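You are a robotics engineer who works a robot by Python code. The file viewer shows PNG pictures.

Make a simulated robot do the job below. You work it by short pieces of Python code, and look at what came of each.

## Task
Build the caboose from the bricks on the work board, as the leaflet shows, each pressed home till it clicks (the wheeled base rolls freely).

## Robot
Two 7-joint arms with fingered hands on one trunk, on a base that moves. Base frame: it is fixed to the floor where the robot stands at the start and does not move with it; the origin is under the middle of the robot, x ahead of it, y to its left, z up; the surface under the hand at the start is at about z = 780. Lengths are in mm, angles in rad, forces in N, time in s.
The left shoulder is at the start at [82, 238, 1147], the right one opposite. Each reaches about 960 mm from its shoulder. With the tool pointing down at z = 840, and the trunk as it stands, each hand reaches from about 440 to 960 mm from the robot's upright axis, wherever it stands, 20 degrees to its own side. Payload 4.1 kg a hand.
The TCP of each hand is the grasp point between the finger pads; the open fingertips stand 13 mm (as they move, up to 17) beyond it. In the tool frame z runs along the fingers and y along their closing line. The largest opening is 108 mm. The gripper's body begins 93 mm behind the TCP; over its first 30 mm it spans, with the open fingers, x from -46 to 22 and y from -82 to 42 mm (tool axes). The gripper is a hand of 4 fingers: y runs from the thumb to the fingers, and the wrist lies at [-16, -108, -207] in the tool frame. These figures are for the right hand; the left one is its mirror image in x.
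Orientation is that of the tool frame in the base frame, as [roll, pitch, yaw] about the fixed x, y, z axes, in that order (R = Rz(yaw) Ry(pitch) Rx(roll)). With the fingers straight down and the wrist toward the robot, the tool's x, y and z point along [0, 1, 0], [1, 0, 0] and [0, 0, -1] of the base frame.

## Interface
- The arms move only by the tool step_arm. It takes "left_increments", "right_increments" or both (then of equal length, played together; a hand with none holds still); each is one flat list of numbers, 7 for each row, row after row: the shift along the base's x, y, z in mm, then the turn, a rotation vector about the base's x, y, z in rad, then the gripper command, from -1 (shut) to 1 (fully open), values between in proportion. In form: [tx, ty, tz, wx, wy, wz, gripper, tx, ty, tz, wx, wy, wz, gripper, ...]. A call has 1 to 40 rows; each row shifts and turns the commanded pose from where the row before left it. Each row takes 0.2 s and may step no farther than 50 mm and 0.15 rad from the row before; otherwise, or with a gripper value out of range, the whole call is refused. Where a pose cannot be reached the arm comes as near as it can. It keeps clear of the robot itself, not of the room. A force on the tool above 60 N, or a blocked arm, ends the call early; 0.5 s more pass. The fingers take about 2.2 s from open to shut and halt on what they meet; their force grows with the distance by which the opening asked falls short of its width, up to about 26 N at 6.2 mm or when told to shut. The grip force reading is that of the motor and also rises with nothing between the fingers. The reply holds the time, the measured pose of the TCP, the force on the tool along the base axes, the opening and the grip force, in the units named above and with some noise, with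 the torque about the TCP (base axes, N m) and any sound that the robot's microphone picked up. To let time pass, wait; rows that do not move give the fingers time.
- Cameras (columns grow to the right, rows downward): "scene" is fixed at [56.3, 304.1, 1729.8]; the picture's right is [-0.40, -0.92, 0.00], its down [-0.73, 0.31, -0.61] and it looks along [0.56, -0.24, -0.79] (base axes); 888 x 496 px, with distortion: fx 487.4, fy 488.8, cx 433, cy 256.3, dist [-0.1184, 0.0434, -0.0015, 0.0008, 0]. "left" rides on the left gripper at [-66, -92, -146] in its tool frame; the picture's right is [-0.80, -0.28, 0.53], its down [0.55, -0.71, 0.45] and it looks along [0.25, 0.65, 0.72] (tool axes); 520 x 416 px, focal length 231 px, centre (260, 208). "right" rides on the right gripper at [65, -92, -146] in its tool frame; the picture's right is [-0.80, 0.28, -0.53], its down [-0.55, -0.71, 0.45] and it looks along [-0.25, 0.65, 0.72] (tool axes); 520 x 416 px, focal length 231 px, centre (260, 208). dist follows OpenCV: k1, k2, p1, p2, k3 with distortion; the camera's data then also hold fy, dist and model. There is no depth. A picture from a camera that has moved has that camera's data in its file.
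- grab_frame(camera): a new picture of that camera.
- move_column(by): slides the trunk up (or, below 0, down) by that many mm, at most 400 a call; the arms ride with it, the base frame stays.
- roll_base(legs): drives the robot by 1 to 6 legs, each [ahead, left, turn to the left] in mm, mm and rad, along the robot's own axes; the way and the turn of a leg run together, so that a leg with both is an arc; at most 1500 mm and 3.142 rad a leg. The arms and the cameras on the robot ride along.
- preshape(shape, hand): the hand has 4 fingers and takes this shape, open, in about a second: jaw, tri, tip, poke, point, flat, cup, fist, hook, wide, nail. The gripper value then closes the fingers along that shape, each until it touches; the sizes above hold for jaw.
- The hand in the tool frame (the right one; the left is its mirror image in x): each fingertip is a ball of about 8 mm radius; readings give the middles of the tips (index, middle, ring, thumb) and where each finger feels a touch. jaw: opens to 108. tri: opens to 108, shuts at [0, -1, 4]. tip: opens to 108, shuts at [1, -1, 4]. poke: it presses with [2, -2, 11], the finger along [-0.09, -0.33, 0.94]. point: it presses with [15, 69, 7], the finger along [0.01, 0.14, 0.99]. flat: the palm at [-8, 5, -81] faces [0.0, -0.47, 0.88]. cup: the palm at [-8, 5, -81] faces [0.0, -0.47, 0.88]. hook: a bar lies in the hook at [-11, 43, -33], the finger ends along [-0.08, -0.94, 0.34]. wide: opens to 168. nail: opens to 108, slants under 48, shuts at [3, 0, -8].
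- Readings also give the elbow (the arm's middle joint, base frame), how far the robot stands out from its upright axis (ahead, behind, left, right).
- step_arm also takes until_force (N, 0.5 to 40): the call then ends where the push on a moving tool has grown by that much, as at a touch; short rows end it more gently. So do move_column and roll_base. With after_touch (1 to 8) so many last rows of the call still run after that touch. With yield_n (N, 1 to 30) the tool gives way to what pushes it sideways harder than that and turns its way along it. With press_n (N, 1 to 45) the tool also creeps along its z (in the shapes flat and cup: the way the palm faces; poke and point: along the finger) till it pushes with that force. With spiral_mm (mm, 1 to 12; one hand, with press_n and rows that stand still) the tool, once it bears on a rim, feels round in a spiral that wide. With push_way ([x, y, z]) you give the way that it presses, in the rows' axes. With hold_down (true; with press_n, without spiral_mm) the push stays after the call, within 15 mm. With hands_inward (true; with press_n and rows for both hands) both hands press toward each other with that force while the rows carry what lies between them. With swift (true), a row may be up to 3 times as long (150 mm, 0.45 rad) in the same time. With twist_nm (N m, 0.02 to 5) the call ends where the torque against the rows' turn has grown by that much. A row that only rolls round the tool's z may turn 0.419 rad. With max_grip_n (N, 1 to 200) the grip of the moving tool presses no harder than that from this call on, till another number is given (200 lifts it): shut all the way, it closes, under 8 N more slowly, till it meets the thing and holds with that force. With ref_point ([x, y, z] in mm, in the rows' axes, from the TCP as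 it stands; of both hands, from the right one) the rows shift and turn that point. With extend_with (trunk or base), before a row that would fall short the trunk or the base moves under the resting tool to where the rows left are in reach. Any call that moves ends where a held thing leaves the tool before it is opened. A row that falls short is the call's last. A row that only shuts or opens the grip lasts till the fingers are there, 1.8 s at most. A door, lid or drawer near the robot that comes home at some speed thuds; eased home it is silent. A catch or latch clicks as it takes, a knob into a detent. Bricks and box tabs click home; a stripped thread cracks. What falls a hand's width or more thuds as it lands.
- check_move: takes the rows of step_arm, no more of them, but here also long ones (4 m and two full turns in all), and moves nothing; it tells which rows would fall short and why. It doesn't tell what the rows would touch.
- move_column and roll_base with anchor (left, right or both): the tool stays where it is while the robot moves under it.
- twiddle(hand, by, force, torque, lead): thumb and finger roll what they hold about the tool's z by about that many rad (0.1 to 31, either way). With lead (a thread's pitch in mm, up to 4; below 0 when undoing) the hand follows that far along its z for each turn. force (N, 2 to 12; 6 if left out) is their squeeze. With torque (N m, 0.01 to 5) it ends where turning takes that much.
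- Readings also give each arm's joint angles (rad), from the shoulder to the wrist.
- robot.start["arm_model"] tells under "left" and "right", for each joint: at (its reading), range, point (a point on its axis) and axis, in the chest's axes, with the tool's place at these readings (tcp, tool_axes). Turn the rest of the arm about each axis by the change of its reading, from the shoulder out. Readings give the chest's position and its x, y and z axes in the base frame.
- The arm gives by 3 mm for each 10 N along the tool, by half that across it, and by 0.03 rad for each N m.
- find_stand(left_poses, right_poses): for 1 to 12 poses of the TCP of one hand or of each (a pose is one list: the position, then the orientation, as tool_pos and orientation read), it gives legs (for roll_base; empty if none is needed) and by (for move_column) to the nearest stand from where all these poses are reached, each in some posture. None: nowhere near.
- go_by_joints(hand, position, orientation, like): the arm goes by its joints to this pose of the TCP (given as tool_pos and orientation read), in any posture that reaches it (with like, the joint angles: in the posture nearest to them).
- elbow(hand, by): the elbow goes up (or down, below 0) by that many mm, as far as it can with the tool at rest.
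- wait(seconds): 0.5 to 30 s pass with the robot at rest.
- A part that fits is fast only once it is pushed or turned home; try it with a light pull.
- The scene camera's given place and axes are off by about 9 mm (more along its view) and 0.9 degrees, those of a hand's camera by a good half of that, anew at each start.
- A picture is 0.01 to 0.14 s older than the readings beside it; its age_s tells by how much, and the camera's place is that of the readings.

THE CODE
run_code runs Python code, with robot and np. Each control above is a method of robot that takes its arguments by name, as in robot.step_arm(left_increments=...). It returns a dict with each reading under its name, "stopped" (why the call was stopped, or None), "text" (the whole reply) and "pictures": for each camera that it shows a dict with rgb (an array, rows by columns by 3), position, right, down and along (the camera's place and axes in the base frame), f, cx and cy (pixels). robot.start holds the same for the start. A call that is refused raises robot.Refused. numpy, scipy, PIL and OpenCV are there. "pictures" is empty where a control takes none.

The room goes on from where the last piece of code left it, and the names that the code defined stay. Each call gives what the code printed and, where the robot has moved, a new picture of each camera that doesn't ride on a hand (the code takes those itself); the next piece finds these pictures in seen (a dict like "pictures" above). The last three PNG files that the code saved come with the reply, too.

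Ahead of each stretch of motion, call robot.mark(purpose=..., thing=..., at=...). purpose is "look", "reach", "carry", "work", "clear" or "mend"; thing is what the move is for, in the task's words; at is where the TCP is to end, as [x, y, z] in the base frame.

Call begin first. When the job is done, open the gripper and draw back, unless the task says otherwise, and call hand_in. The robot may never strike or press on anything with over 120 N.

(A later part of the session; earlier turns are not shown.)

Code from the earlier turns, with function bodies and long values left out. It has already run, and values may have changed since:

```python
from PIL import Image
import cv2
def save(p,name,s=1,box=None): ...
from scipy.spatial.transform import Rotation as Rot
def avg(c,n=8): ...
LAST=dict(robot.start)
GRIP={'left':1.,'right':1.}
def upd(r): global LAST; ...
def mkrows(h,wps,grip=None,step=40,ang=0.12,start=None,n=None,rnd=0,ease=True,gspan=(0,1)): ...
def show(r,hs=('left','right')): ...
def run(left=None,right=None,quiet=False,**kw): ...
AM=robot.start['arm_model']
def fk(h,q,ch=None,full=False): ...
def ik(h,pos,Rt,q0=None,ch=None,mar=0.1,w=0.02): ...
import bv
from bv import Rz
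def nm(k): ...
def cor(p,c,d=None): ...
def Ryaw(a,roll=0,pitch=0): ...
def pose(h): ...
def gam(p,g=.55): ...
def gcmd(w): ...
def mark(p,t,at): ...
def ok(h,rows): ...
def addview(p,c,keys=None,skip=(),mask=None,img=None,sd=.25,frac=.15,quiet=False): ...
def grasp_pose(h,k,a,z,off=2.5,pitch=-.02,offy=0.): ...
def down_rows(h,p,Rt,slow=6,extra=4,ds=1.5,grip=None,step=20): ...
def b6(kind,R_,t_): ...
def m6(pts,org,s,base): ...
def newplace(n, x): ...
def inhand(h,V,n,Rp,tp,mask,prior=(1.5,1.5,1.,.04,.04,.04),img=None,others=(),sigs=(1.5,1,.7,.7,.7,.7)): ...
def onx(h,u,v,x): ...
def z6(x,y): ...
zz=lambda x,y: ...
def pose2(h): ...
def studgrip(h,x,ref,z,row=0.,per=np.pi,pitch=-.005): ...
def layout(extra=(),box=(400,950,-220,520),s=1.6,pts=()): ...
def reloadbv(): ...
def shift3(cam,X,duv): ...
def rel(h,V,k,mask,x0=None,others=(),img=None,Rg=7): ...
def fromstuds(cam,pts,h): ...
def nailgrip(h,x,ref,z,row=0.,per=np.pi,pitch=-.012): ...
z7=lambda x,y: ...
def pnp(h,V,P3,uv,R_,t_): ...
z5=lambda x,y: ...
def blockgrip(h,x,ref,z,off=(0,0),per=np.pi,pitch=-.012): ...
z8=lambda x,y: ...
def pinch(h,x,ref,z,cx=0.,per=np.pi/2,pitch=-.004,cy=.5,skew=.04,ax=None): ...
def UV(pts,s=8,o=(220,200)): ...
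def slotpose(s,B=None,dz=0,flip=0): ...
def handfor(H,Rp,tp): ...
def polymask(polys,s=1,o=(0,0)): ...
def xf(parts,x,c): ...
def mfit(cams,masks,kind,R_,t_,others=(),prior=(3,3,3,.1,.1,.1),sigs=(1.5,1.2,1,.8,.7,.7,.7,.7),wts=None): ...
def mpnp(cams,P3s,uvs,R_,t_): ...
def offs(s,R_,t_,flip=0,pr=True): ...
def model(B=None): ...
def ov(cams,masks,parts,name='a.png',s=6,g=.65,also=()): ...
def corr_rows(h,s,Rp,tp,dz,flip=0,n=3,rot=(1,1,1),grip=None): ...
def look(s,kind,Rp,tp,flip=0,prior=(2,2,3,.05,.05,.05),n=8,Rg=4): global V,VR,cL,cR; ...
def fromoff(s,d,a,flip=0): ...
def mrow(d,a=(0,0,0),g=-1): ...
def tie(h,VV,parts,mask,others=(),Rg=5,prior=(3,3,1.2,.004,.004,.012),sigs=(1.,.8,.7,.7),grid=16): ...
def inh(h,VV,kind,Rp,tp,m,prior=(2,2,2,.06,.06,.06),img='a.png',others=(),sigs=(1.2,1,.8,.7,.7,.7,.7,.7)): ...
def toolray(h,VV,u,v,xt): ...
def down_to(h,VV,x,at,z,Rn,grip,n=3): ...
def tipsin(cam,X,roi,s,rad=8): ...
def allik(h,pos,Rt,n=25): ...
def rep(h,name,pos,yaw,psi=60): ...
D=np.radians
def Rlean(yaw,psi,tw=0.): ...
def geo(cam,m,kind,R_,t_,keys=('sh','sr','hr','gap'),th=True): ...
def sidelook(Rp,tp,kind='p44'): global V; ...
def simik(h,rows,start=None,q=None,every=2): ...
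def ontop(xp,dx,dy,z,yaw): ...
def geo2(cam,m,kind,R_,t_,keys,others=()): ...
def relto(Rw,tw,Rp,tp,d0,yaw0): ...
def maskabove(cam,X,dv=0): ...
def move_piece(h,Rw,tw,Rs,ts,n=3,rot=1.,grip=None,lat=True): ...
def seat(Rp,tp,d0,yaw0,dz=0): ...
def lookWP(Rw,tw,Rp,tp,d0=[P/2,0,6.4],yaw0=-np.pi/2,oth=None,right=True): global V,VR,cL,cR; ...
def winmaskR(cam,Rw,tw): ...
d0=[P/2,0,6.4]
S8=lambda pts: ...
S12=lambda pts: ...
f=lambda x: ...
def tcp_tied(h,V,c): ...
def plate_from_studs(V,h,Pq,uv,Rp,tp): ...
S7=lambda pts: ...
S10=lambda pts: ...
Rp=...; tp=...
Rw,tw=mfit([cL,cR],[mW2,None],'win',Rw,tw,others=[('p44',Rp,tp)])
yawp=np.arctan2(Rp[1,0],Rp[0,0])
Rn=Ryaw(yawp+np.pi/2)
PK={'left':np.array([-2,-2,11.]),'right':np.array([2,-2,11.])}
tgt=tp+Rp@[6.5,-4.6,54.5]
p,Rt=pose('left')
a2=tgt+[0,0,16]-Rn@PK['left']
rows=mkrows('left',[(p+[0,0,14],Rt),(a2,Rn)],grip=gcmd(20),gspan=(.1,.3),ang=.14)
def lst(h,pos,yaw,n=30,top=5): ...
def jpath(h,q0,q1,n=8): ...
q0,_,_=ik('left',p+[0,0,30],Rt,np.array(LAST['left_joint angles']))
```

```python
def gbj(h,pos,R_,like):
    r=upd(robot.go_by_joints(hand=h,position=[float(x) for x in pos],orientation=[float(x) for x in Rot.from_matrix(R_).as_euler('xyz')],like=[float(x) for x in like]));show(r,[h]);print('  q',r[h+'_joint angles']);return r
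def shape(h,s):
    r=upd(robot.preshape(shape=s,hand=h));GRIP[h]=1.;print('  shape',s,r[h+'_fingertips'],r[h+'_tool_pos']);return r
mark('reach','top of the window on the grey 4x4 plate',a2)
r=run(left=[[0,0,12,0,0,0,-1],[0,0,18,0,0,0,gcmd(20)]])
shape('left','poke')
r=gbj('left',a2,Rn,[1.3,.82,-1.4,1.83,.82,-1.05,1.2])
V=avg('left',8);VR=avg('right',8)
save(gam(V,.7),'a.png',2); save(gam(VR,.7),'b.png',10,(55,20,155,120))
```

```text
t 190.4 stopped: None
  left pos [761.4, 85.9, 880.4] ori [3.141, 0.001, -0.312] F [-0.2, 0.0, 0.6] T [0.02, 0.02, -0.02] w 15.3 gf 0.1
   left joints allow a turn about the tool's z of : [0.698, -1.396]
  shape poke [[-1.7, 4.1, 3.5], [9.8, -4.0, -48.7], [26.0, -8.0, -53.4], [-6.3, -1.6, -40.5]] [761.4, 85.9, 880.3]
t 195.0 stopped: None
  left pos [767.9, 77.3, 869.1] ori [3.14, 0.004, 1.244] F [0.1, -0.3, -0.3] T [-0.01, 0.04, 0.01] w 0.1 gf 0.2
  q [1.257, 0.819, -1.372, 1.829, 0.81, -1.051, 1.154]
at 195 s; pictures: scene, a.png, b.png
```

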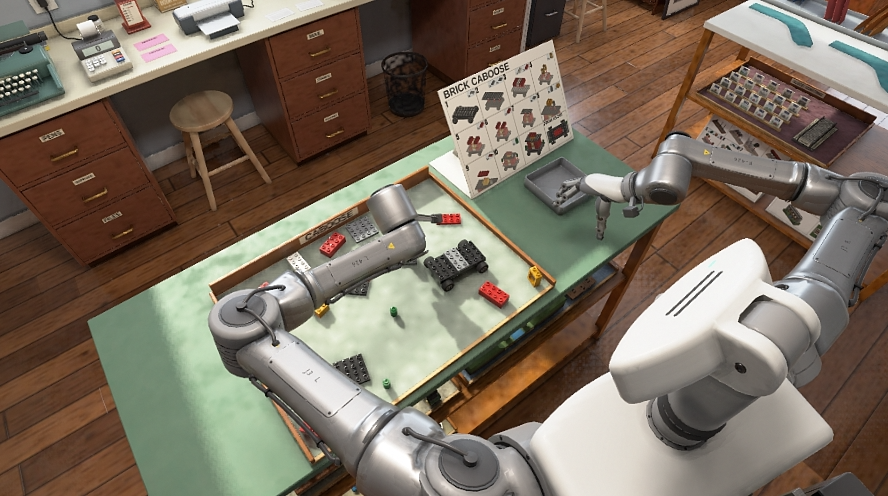

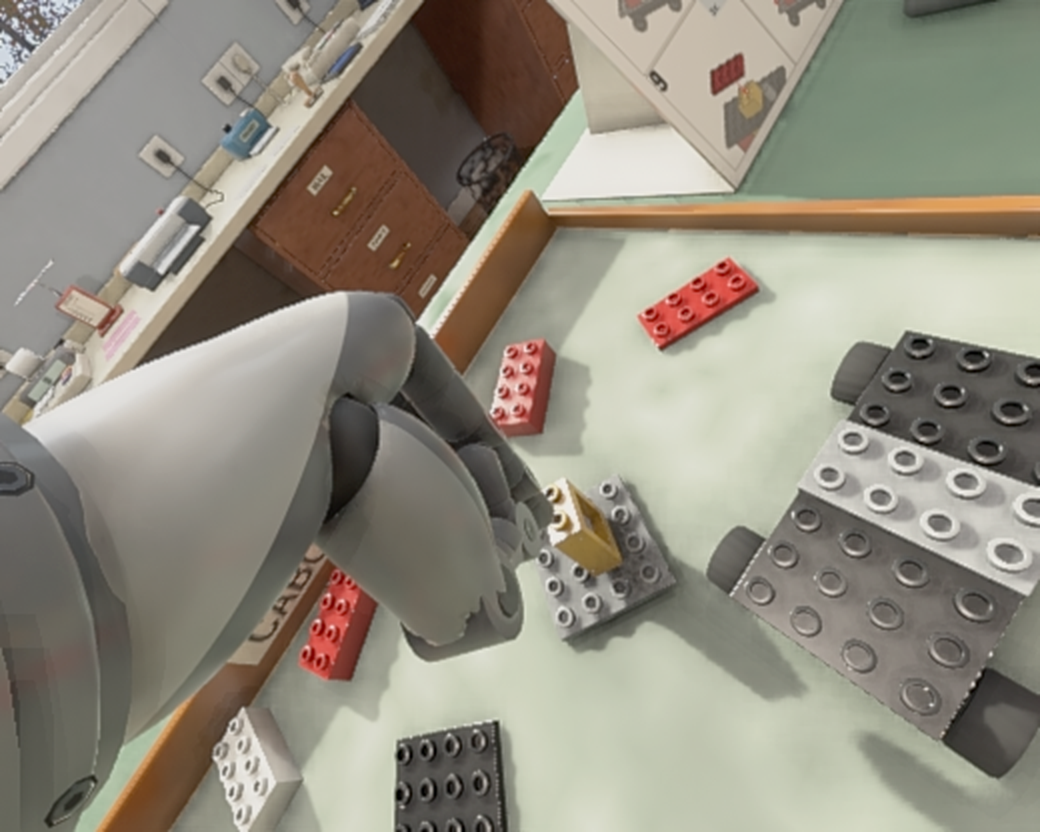

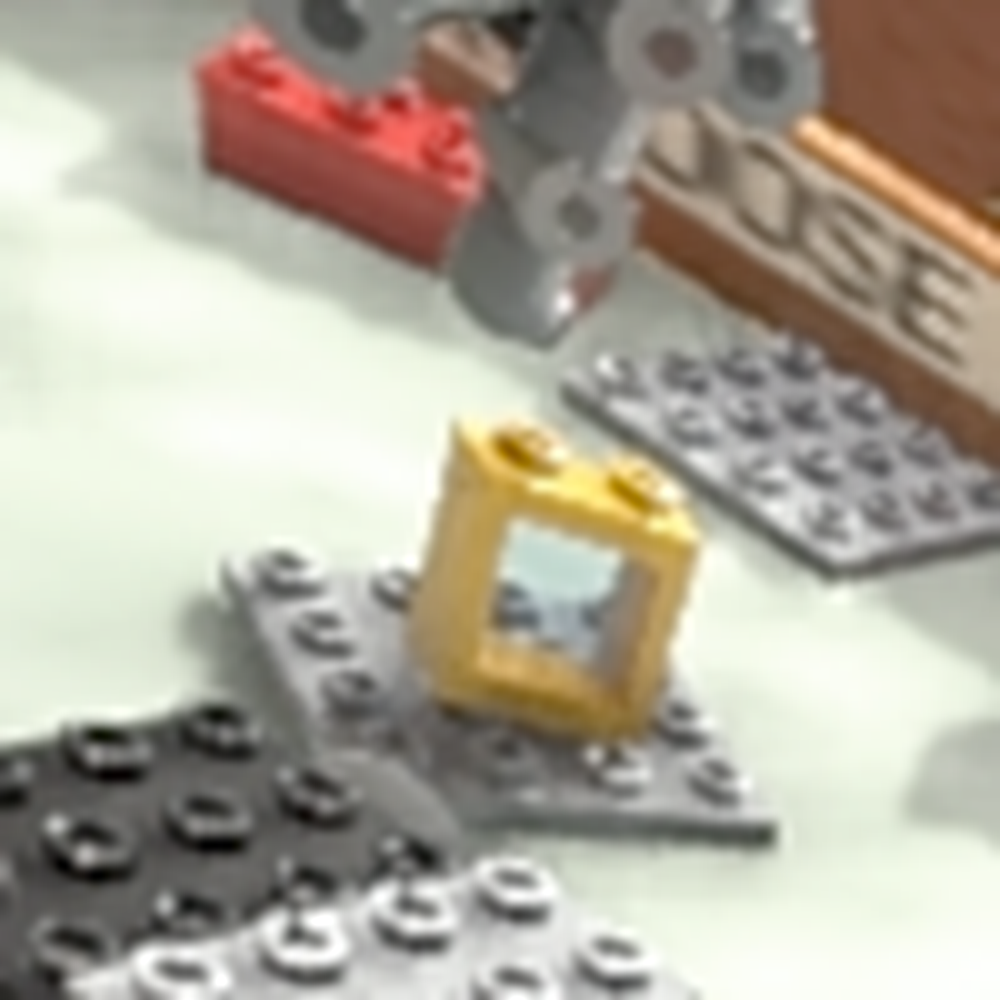

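```python
print(LAST['left_fingertips'])
mP=polymask([[(0,420),(330,290),(420,300),(500,430),(552,500),(552,545),(520,570),(525,640),(420,665),(320,560),(130,740),(90,832),(0,832)]],2)
cL=tie('left',V,[('p44',Rp,tp)],mP,others=[('win',Rw,tw)],Rg=6,prior=(4,4,2,.004,.004,.03),sigs=(1.2,1,.8,.7,.7),grid=12)
cR=tie('right',VR,[('p44',Rp,tp)],None,others=model()+[('win',Rw,tw)],Rg=5,prior=(6,6,1.5,.002,.002,.02),grid=12)
Rw,tw=mfit([cL,cR],[mP,None],'win',Rw,tw,others=[('p44',Rp,tp)])
relto(Rw,tw,Rp,tp,d0,-np.pi/2)
pt,Rtt=tcp_tied('left',V,cL);print('TCP in plate frame',(pt-tp)@Rp, 'top studs',(np.array([[8,0,42.6],[-8,0,42.6]])@Rw.T+tw-tp)@Rp)
def dots(cam,pts,box,s,g=.7,rad=None):
    im=np.array(Image.fromarray(gam(cam,g)['rgb']).crop(box).resize(((box[2]-box[0])*s,(box[3]-box[1])*s),Image.LANCZOS)).copy()
    cols=[(255,0,0),(0,255,0),(0,0,255),(255,255,0),(255,0,255),(0,255,255)]
    for i,X in enumerate(pts):
        u=(bv.proj(cam,np.array([X]))[0]+.5-box[:2])*s;cv2.circle(im,tuple(int(v) for v in u),4,cols[i%6],-1)
        if rad and rad[i]: cv2.circle(im,tuple(int(v) for v in u),int(rad[i]*cam['f']/((X-cam['position'])@cam['along'])*s),cols[i%6],1)
    return im
pts=[pt+Rtt@np.array(LAST['left_fingertips'][0]),pt+Rtt@PK['left'],pt+Rtt@[-2,0,17],pt]
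save(bv.tile([dots(cL,pts,(235,215,335,315),7,rad=[8,0,0,0]),dots(cR,pts,(75,25,145,95),10,rad=[8,0,0,0])]),'a.png')
```

```text
[[-2.1, -1.0, 3.5], [10.4, -3.6, -51.2], [27.3, -7.7, -58.4], [-6.8, -3.5, -44.0]]
  tie left [-0.03 -0.81  0.89 -0.    0.03  0.11] sc 25 coarse [ 0. -1.] 0.48/0.18
  tie right [ 0.2   1.87 -0.6   0.02  0.    0.22] sc 24 coarse [-1.  0.] 0.45/0.34
  mfit d [-0.2  -0.59 -0.09  0.11  0.63  0.55] sd [0.16 0.1  0.13 0.17 0.23 0.21] sc [13, 25] last 0.04
  rel [ 0.31 -0.63  3.64] rot deg [-12.32  -2.64  -0.33]
TCP in plate frame [ 4.86 -3.67 80.2 ] top studs [[ 6.26  0.65 53.32]
 [ 6.43 16.28 49.91]]
at 195 s; pictures: a.png
```

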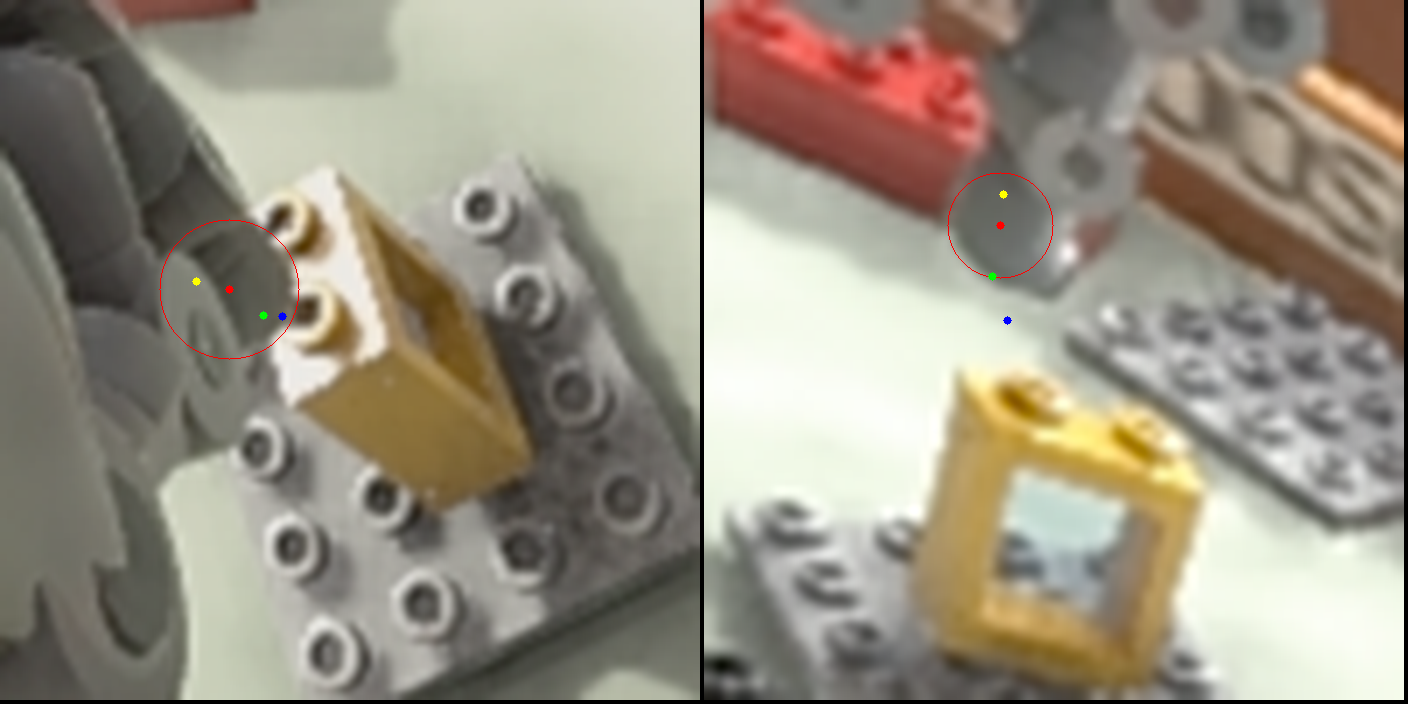

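```python
FD={'left':np.array([.09,-.33,.94]),'right':np.array([-.09,-.33,.94])}
PE={'left':np.array([-2,.5,12.]),'right':np.array([2,.5,12.])}
def Rpoke(h,yaw):
    f=FD[h]/np.linalg.norm(FD[h]);a=np.cross(f,[0,0,1]);Q=Rot.from_rotvec(a/np.linalg.norm(a)*np.arccos(f[2])).as_matrix();return Ryaw(yaw)@Q
Rn=Rpoke('left',yawp+np.pi/2);print(Rn@FD['left'])
p,Rt=pose('left');err=pt-p
tgt=tp+Rp@[7.3,-6,58.5]
a=tgt-Rn@PE['left']-err
rows=mkrows('left',[(a,Rn)],n=4);rows=np.vstack([rows,[0,0,0,0,0,0,1]]);print(ok('left',rows));simik('left',rows,every=0)
r=run(left=rows)
V=avg('left',8);VR=avg('right',8)
cL=tie('left',V,[('p44',Rp,tp)],mP,others=[('win',Rw,tw)],Rg=6,prior=(4,4,2,.004,.004,.03),sigs=(1.2,1,.8,.7,.7),grid=12)
cR=tie('right',VR,[('p44',Rp,tp)],None,others=model()+[('win',Rw,tw)],Rg=5,prior=(6,6,1.5,.002,.002,.02),grid=12)
pt,Rtt=tcp_tied('left',V,cL);print('end in plate frame',(pt+Rtt@PE['left']-tp)@Rp)
pts=[pt+Rtt@np.array(LAST['left_fingertips'][0]),pt+Rtt@PE['left'],tp+Rp@[6.3,.65,53.3]]
save(bv.tile([dots(cL,pts,(235,215,335,315),7,rad=[8,0,0,0]),dots(cR,pts,(75,25,145,95),10,rad=[8,0,0,0])]),'a.png')
```

```text
[ 0. -0. -1.]
True
  end q [ 0.97  0.86 -1.26  1.93  0.25 -0.89  1.37] margin 0.59 max step 0.19
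t 196.1 stopped: None
  left pos [762.7, 79.4, 857.2] ori [2.805, 0.087, 1.222] F [-0.1, -0.6, 0.0] T [0.03, 0.04, 0.0] w 0.1 gf 0.0
   left joints allow a turn about the tool's z of : [6.109, -1.92]
  tie left [ 0.16 -0.6  -0.7  -0.05  0.16  0.06] sc 25 coarse [1. 0.] 0.51/0.24
  tie right [-0.3   1.38 -0.18  0.03  0.   -0.03] sc 24 coarse [-1.  0.] 0.51/0.38
end in plate frame [ 7.73 -6.62 58.05]
at 196 s; pictures: scene, a.png
```

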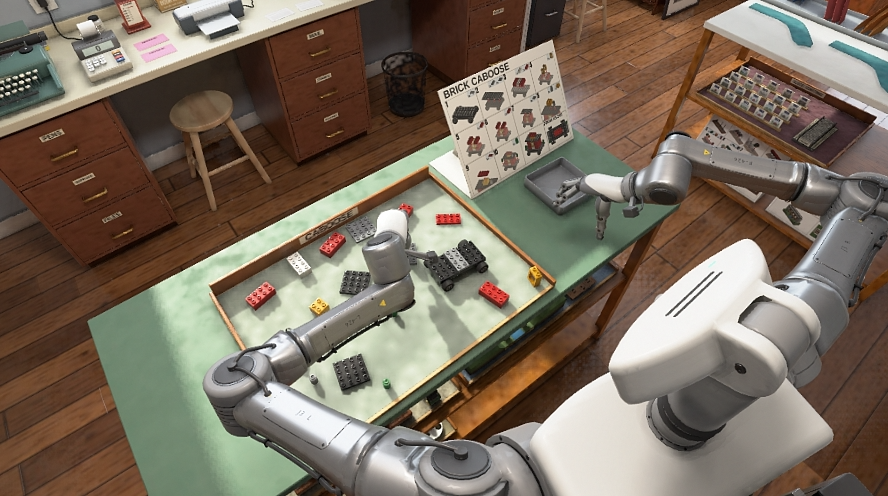

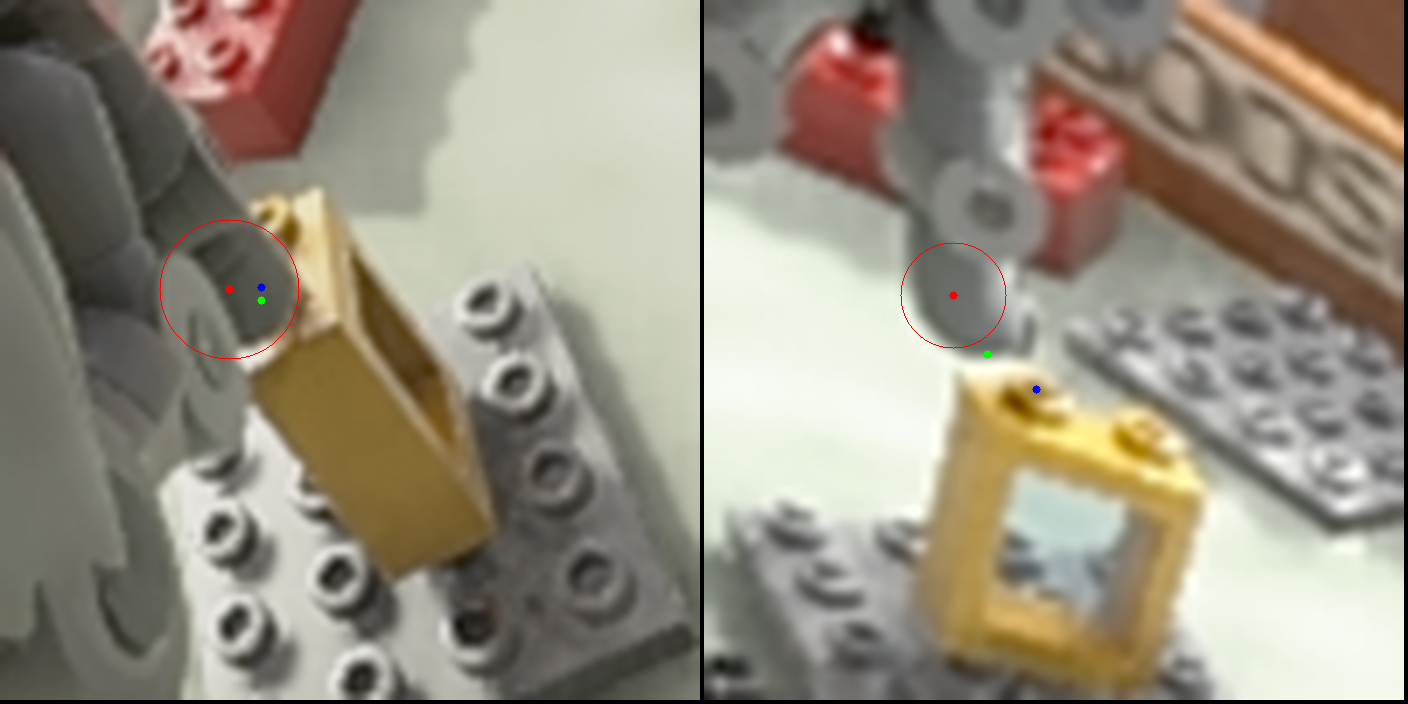

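```python
p,_=pose('left');mark('work','window onto the grey 4x4 plate',p+[0,0,-10])
st=np.array([(0,.7,-3),(0,0,-2.5),(0,0,-2.5),(0,0,-2),(0,0,-2),(0,0,-2)])@Rp.T
r=run(left=np.c_[st,np.zeros((6,3)),np.ones(6)],until_force=8)
print(LAST['left_fingertips'])
V=avg('left',4);VR=avg('right',4)
save(bv.tile([dots(V,[],(235,215,335,315),7),dots(VR,[],(75,40,145,110),10)]),'a.png')
```

```text
t 197.8 stopped: None
  left pos [761.2, 79.1, 851.7] ori [2.796, 0.09, 1.218] F [-2.8, 0.8, 7.0] T [0.04, 0.06, 0.02] w 0.1 gf 0.0
   left joints allow a turn about the tool's z of : [5.934, -2.094]
[[-2.1, -1.0, 3.5], [10.4, -3.6, -51.2], [27.3, -7.7, -58.4], [-6.8, -3.5, -44.0]]
at 198 s; pictures: scene, a.png
```

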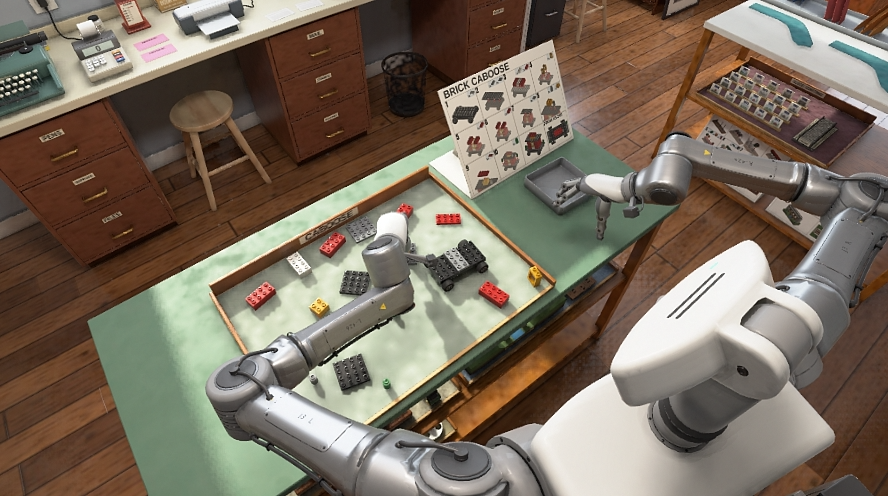

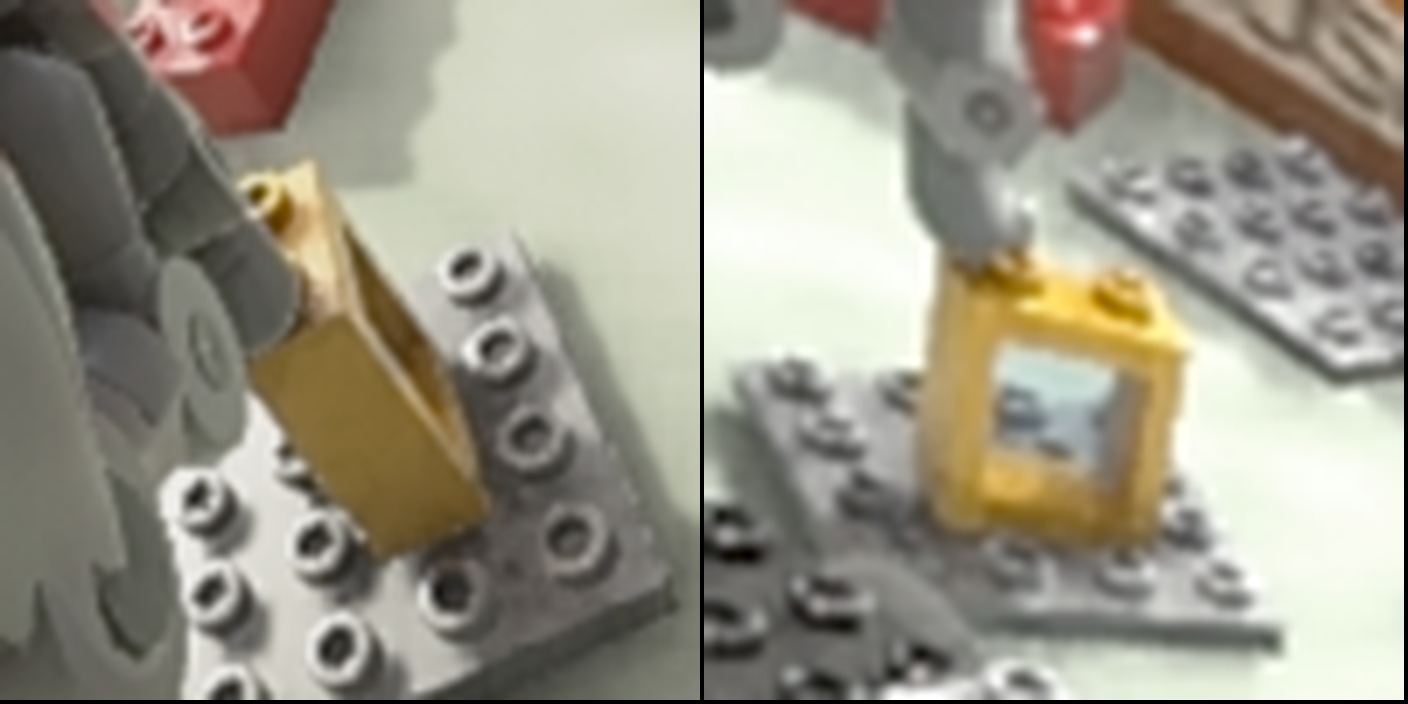

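```python
print(r['text'])
def lookW(mask,Rg=6,img='a.png'):
    global V,VR,cL,cR,Rw,tw,Rp,tp,pt,Rtt
    V=avg('left',8);VR=avg('right',8)
    c0=cor(V,'left');d,s1,s2=bv.coarse(c0,[('p44',Rp,tp)],[('win',Rw,tw)],mask,Rg);sh=shift3(c0,tp+[0,0,8],d);sh=np.r_[sh[:2],0];tp=tp+sh;tw=tw+sh
    cL=tie('left',V,[('p44',Rp,tp)],mask,others=[('win',Rw,tw)],Rg=2,prior=(4,4,2,.004,.004,.05),sigs=(1.5,1.2,1,.8,.7,.7),grid=12)
    cR=tie('right',VR,[('p44',Rp,tp)],None,others=model()+[('win',Rw,tw)],Rg=5,prior=(6,6,1.5,.002,.002,.04),grid=12)
    Rw,tw=mfit([cL,cR],[mask,None],'win',Rw,tw,others=[('p44',Rp,tp)])
    relto(Rw,tw,Rp,tp,d0,-np.pi/2);pt,Rtt=tcp_tied('left',V,cL);print('  plate',tp,'end in plate frame',(pt+Rtt@PE['left']-tp)@Rp)
    if img: ov([cL,cR],[mask,None],[('win',Rw,tw),('p44',Rp,tp)],s=6,name=img)
Rw,tw=seat(Rp,tp,d0,-np.pi/2,dz=2);Rw=Rot.from_rotvec(Rp[:,0]*D(-6)).as_matrix()@Rw
lookW(mP)
```

```text
time: 197.8
left_tool_pos: [761.2, 79.1, 851.7]
left_orientation: [2.796, 0.09, 1.218]
left_wrist_force: [-2.8, 0.8, 7.0]
left_ft_torque: [0.04, 0.06, 0.02]
left_grip_width: 0.1
left_grip_force: 0.0
left_shape: poke
left_fingertips: [[-2.1, -1.0, 3.5], [10.4, -3.6, -51.2], [27.3, -7.7, -58.4], [-6.8, -3.5, -44.0]]
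left_joint angles: [0.955, 0.855, -1.264, 1.902, 0.22, -0.862, 1.374]
left_elbow: [432.0, 460.9, 1022.8]
right_tool_pos: [613.1, -287.9, 920.0]
right_orientation: [3.019, -0.124, 1.866]
right_wrist_force: [0.3, 0.2, -0.2]
right_ft_torque: [0.02, -0.02, 0.01]
right_grip_width: 107.6
right_grip_force: 0.1
right_shape: jaw
right_fingertips: [[9.5, 61.4, 4.8], [-9.2, 62.2, 4.7], [-27.8, 61.8, 0.0], [-6.6, -61.1, 2.4]]
right_joint angles: [0.719, 1.504, -0.752, 2.047, -1.88, 0.763, -2.541]
right_elbow: [267.6, -603.3, 1154.4]
left joints allow a turn about the tool's z of: [5.934, -2.094]
trunk travel left (down, up): [-647.0, 293.0]
robot x, y, heading: [61.3, 2.4, -0.007]
stands out: [739.0, 289.0, 526.0, 676.0]
chest position: [65.7, -1.4, 1142.6]
chest axes: [[1.0, -0.0018, -0.0023], [0.0018, 1.0, 0.0008], [0.0023, -0.0008, 1.0]]
  tie left [ 0.1   0.36 -0.   -0.18  0.03  0.04] sc 25 coarse [0. 0.] 0.53/0.00
  tie right [-0.36  3.33 -0.72  0.03  0.   -0.09] sc 27 coarse [-2. -1.] 0.53/0.40
  mfit d [-0.3  -0.21 -0.4  -0.45 -0.38 -0.1 ] sd [0.22 0.09 0.15 0.19 0.36 0.19] sc [12, 31] last 0.09
  rel [ 0.29 -0.22  1.6 ] rot deg [-5.49 -0.29 -0.12]
  plate [773.66  78.87 788.6 ] end in plate frame [ 7.13 -7.41 51.06]
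at 198 s; pictures: a.png
```

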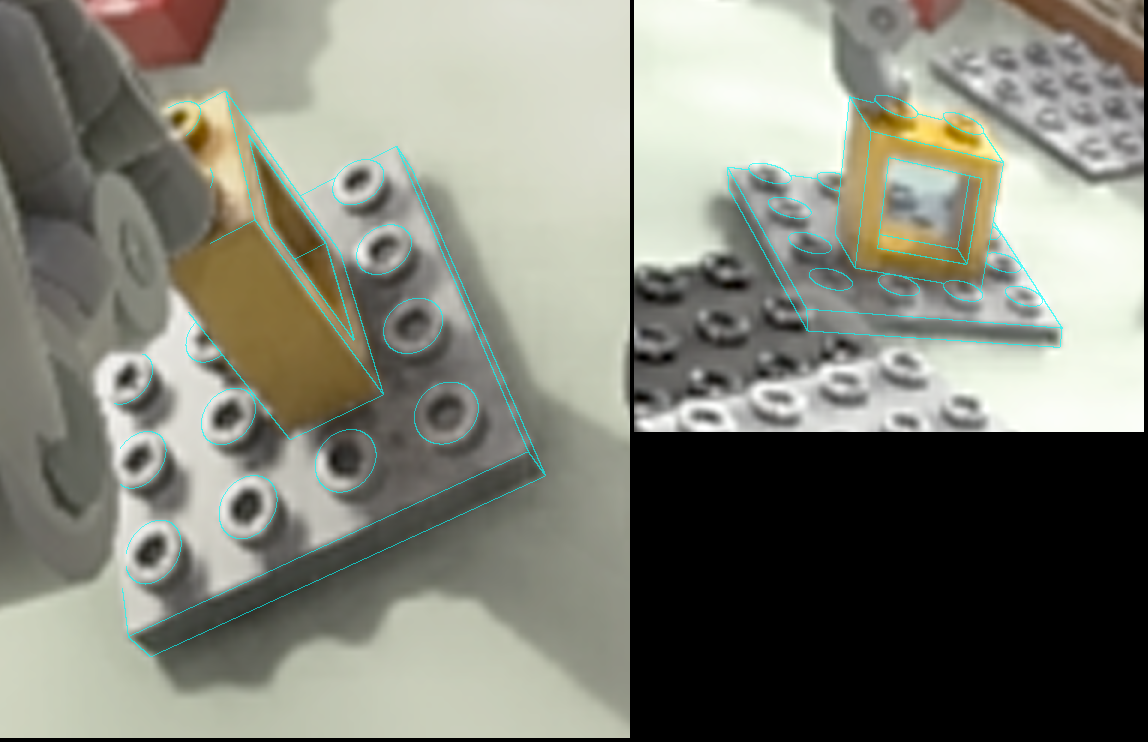

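```python
st=np.array([(0,-1.2,0),(0,-1,0),(0,-.8,0),(0,0,0),(0,0,0),(0,0,0)])@Rp.T
r=run(left=np.c_[st,np.zeros((6,3)),np.ones(6)],press_n=20,push_way=[0,0,-1])
Rw,tw=seat(Rp,tp,d0,-np.pi/2,dz=.3)
lookW(mP)
```

```text
t 199.5 stopped: None
  left pos [759.8, 81.2, 848.6] ori [2.787, 0.09, 1.219] F [-1.1, 2.1, 19.2] T [-0.14, -0.1, 0.03] w 0.1 gf 0.2
   left_mean force : [-1.7, 2.25, 19.9]
   left_touch : [[-3.5, 4.9, 9.2], None, None, None]
   right_mean force : [0.1, 0.11, 0.14]
   left joints allow a turn about the tool's z of : [5.934, -2.094]
   heard : click
  tie left [-0.57  0.49  0.53 -0.23 -0.01 -0.01] sc 25 coarse [0. 0.] 0.48/0.00
  tie right [ 0.21  4.04 -1.22  0.03 -0.01  0.05] sc 28 coarse [-1. -1.] 0.52/0.34
  mfit d [-0.31 -0.22 -0.14 -0.13  0.45  0.22] sd [0.24 0.1  0.16 0.21 0.42 0.19] sc [12, 31] last 0.04
  rel [ 0.31 -0.22  0.16] rot deg [-0.39 -0.27  0.22]
  plate [773.66  78.87 788.6 ] end in plate frame [  7.31 -10.2   48.35]
at 200 s; pictures: scene, a.png
```

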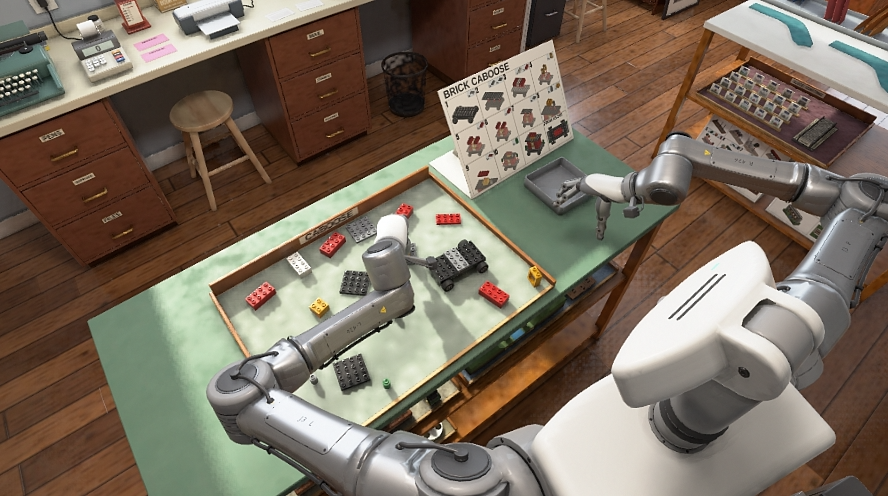

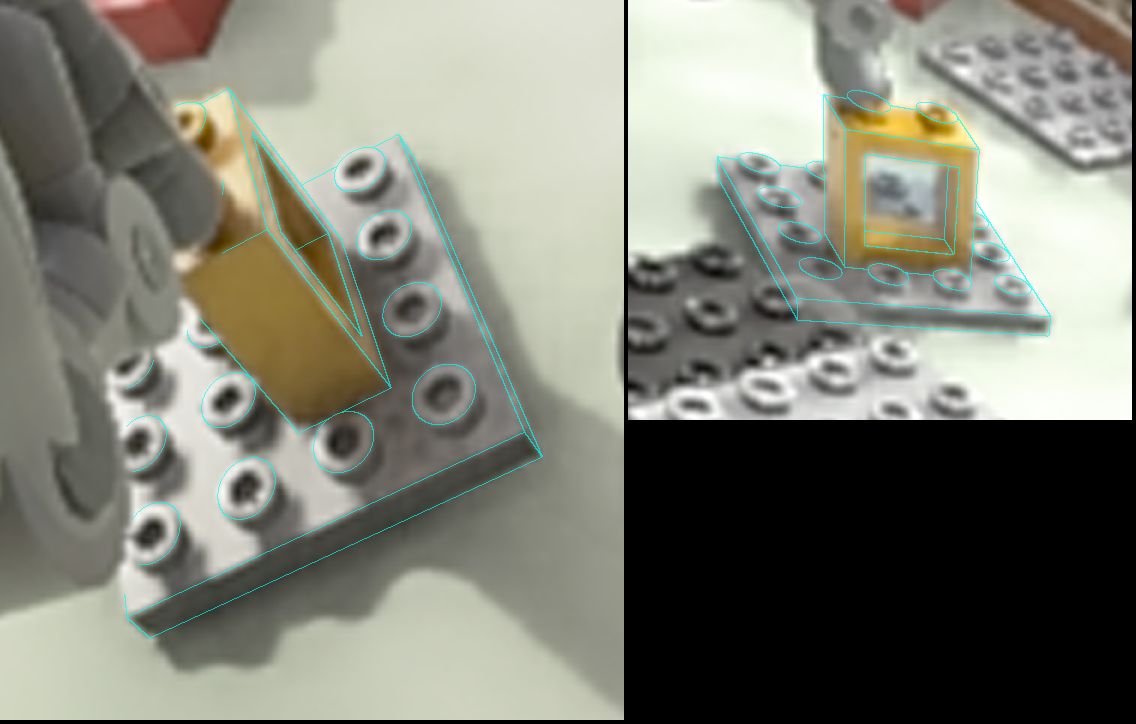

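```python
yawp=np.arctan2(Rp[1,0],Rp[0,0]);Rn=Ryaw(yawp+np.pi/2)
Rw,tw=seat(Rp,tp,d0,-np.pi/2)
p,Rt=pose('left')
at=tw+[0,0,30]-Rn@[.3,0,0]
mark('reach','window (handle) on the grey 4x4 plate',at)
rows=mkrows('left',[(p+[0,0,14],Rt),(np.r_[at[:2],866],Rn)],n=5,rnd=1);print(rows[:,:3].round(1))
r=run(left=rows)
shape('left','tri')
p,Rt=pose('left')
rows=mkrows('left',[(at+[0,0,8],Rn)],n=4,grip=gcmd(52));rows=np.vstack([rows,np.r_[np.zeros(6),gcmd(52)]])
r=run(left=rows);print(LAST['left_fingertips'])
V=avg('left',8);VR=avg('right',8)
save(gam(V,.7),'a.png',2)
```

```text
[[ 1.3 -0.9 10.9]
 [ 2.9 -2.   4.3]
 [ 3.7 -2.6  1. ]
 [ 3.2 -2.2  0.9]
 [ 2.2 -1.5  0.6]]
t 200.9 stopped: None
  left pos [772.3, 71.8, 855.5] ori [-3.13, 0.003, 1.245] F [-0.7, 0.3, -0.2] T [0.01, 0.01, 0.04] w 0.1 gf 0.0
   left joints allow a turn about the tool's z of : [2.094, -2.443]
  shape tri [[-8.9, 56.5, 5.7], [10.1, 55.2, 3.5], [27.3, -7.7, -58.4], [7.0, -57.0, 3.7]] [772.6, 71.7, 855.3]
t 203.4 stopped: None
  left pos [771.7, 70.6, 833.2] ori [-3.138, 0.001, 1.244] F [-0.6, 0.2, 0.5] T [0.0, 0.02, 0.01] w 59.6 gf 5.1
   left joints allow a turn about the tool's z of : [2.094, -2.443]
[[-8.7, 36.0, 4.5], [9.2, 35.6, 4.9], [28.1, -7.4, -60.0], [3.3, -38.0, 2.9]]
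at 203 s; pictures: scene, a.png
```

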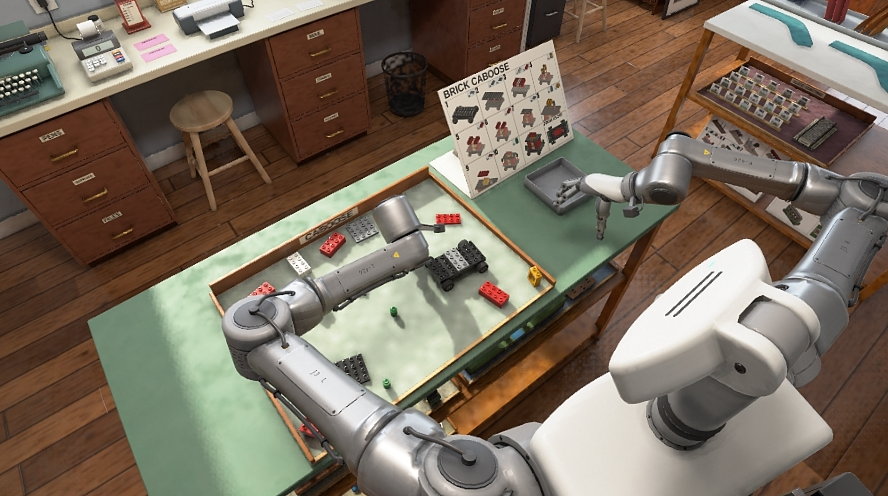

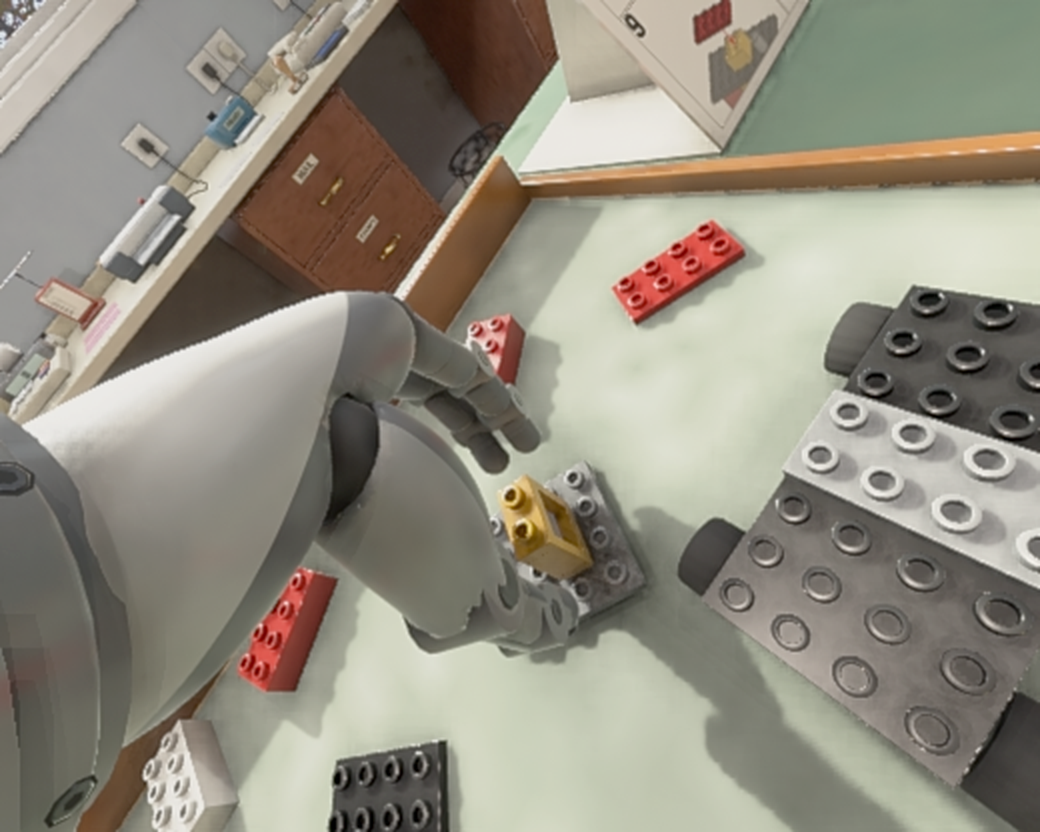

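```python
def WP(Rp,tp,d0=d0,yaw0=-np.pi/2,kind='p44'): return [(kind,Rp,tp),('win',Rp@Rz(yaw0),tp+Rp@np.array(d0))]
mT60=polymask([[(0,420),(330,290),(420,300),(480,360),(545,440),(505,478),(490,500),(510,560),(582,595),(575,650),(420,665),(320,560),(130,740),(90,832),(0,832)]],2)
cL=tie('left',V,WP(Rp,tp),mT60,Rg=5,prior=(4,4,2,.004,.004,.03),sigs=(1.2,1,.8,.7,.7),grid=12)
pt,Rtt=tcp_tied('left',V,cL);print('window bottom centre in tool',(tw-pt)@Rtt,'yaw',np.degrees(Rot.from_matrix(Rn@Rtt.T).as_rotvec()))
ov([cL],[mT60],WP(Rp,tp),s=7)
```

```text
tie left [-0.4   1.32  0.4   0.04  0.27  0.05] sc 16 coarse [-1.  1.] 0.44/0.19
window bottom centre in tool [ 2.19 -1.42 37.97] yaw [-0.13  0.04 -0.14]
at 203 s; pictures: a.png
```

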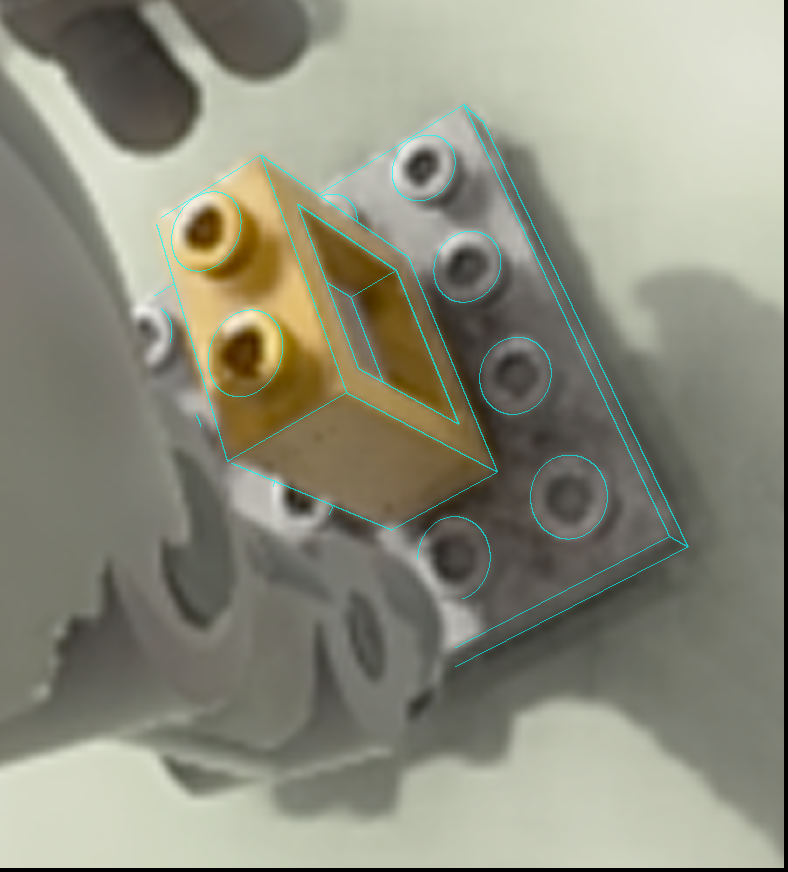

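```python
dv=Rtt@((tw-pt)@Rtt-np.array([.5,-.5,29]))
rows=[np.r_[dv*.55,0,0,0,gcmd(46)],np.r_[dv*.45,0,0,0,gcmd(40)]]+[[0,0,0,0,0,0,-1]]*2
r=run(left=rows,max_grip_n=8);print(LAST['left_fingertips'])
V=avg('left',8);VR=avg('right',8)
save(bv.tile([dots(V,[],(225,205,335,315),6),dots(VR,[],(65,35,145,110),9)]),'a.png')
```

```text
t 205.7 stopped: None
  left pos [770.4, 72.5, 823.5] ori [-3.138, 0.001, 1.244] F [-0.8, 0.3, -0.5] T [-0.03, 0.01, -0.02] w 28.3 gf 7.6
   left_mean force : [0.15, -0.04, 0.03]
   left_touch : [[-9.1, 16.1, 3.9], [5.8, 16.5, 4.4], None, [1.6, -15.5, 2.6]]
   right_mean force : [0.18, 0.14, 0.16]
   left joints allow a turn about the tool's z of : [2.094, -2.443]
[[-8.3, 20.6, 3.0], [8.8, 20.0, 4.1], [26.9, -8.6, -62.8], [1.2, -22.1, 2.9]]
at 206 s; pictures: scene, a.png
```

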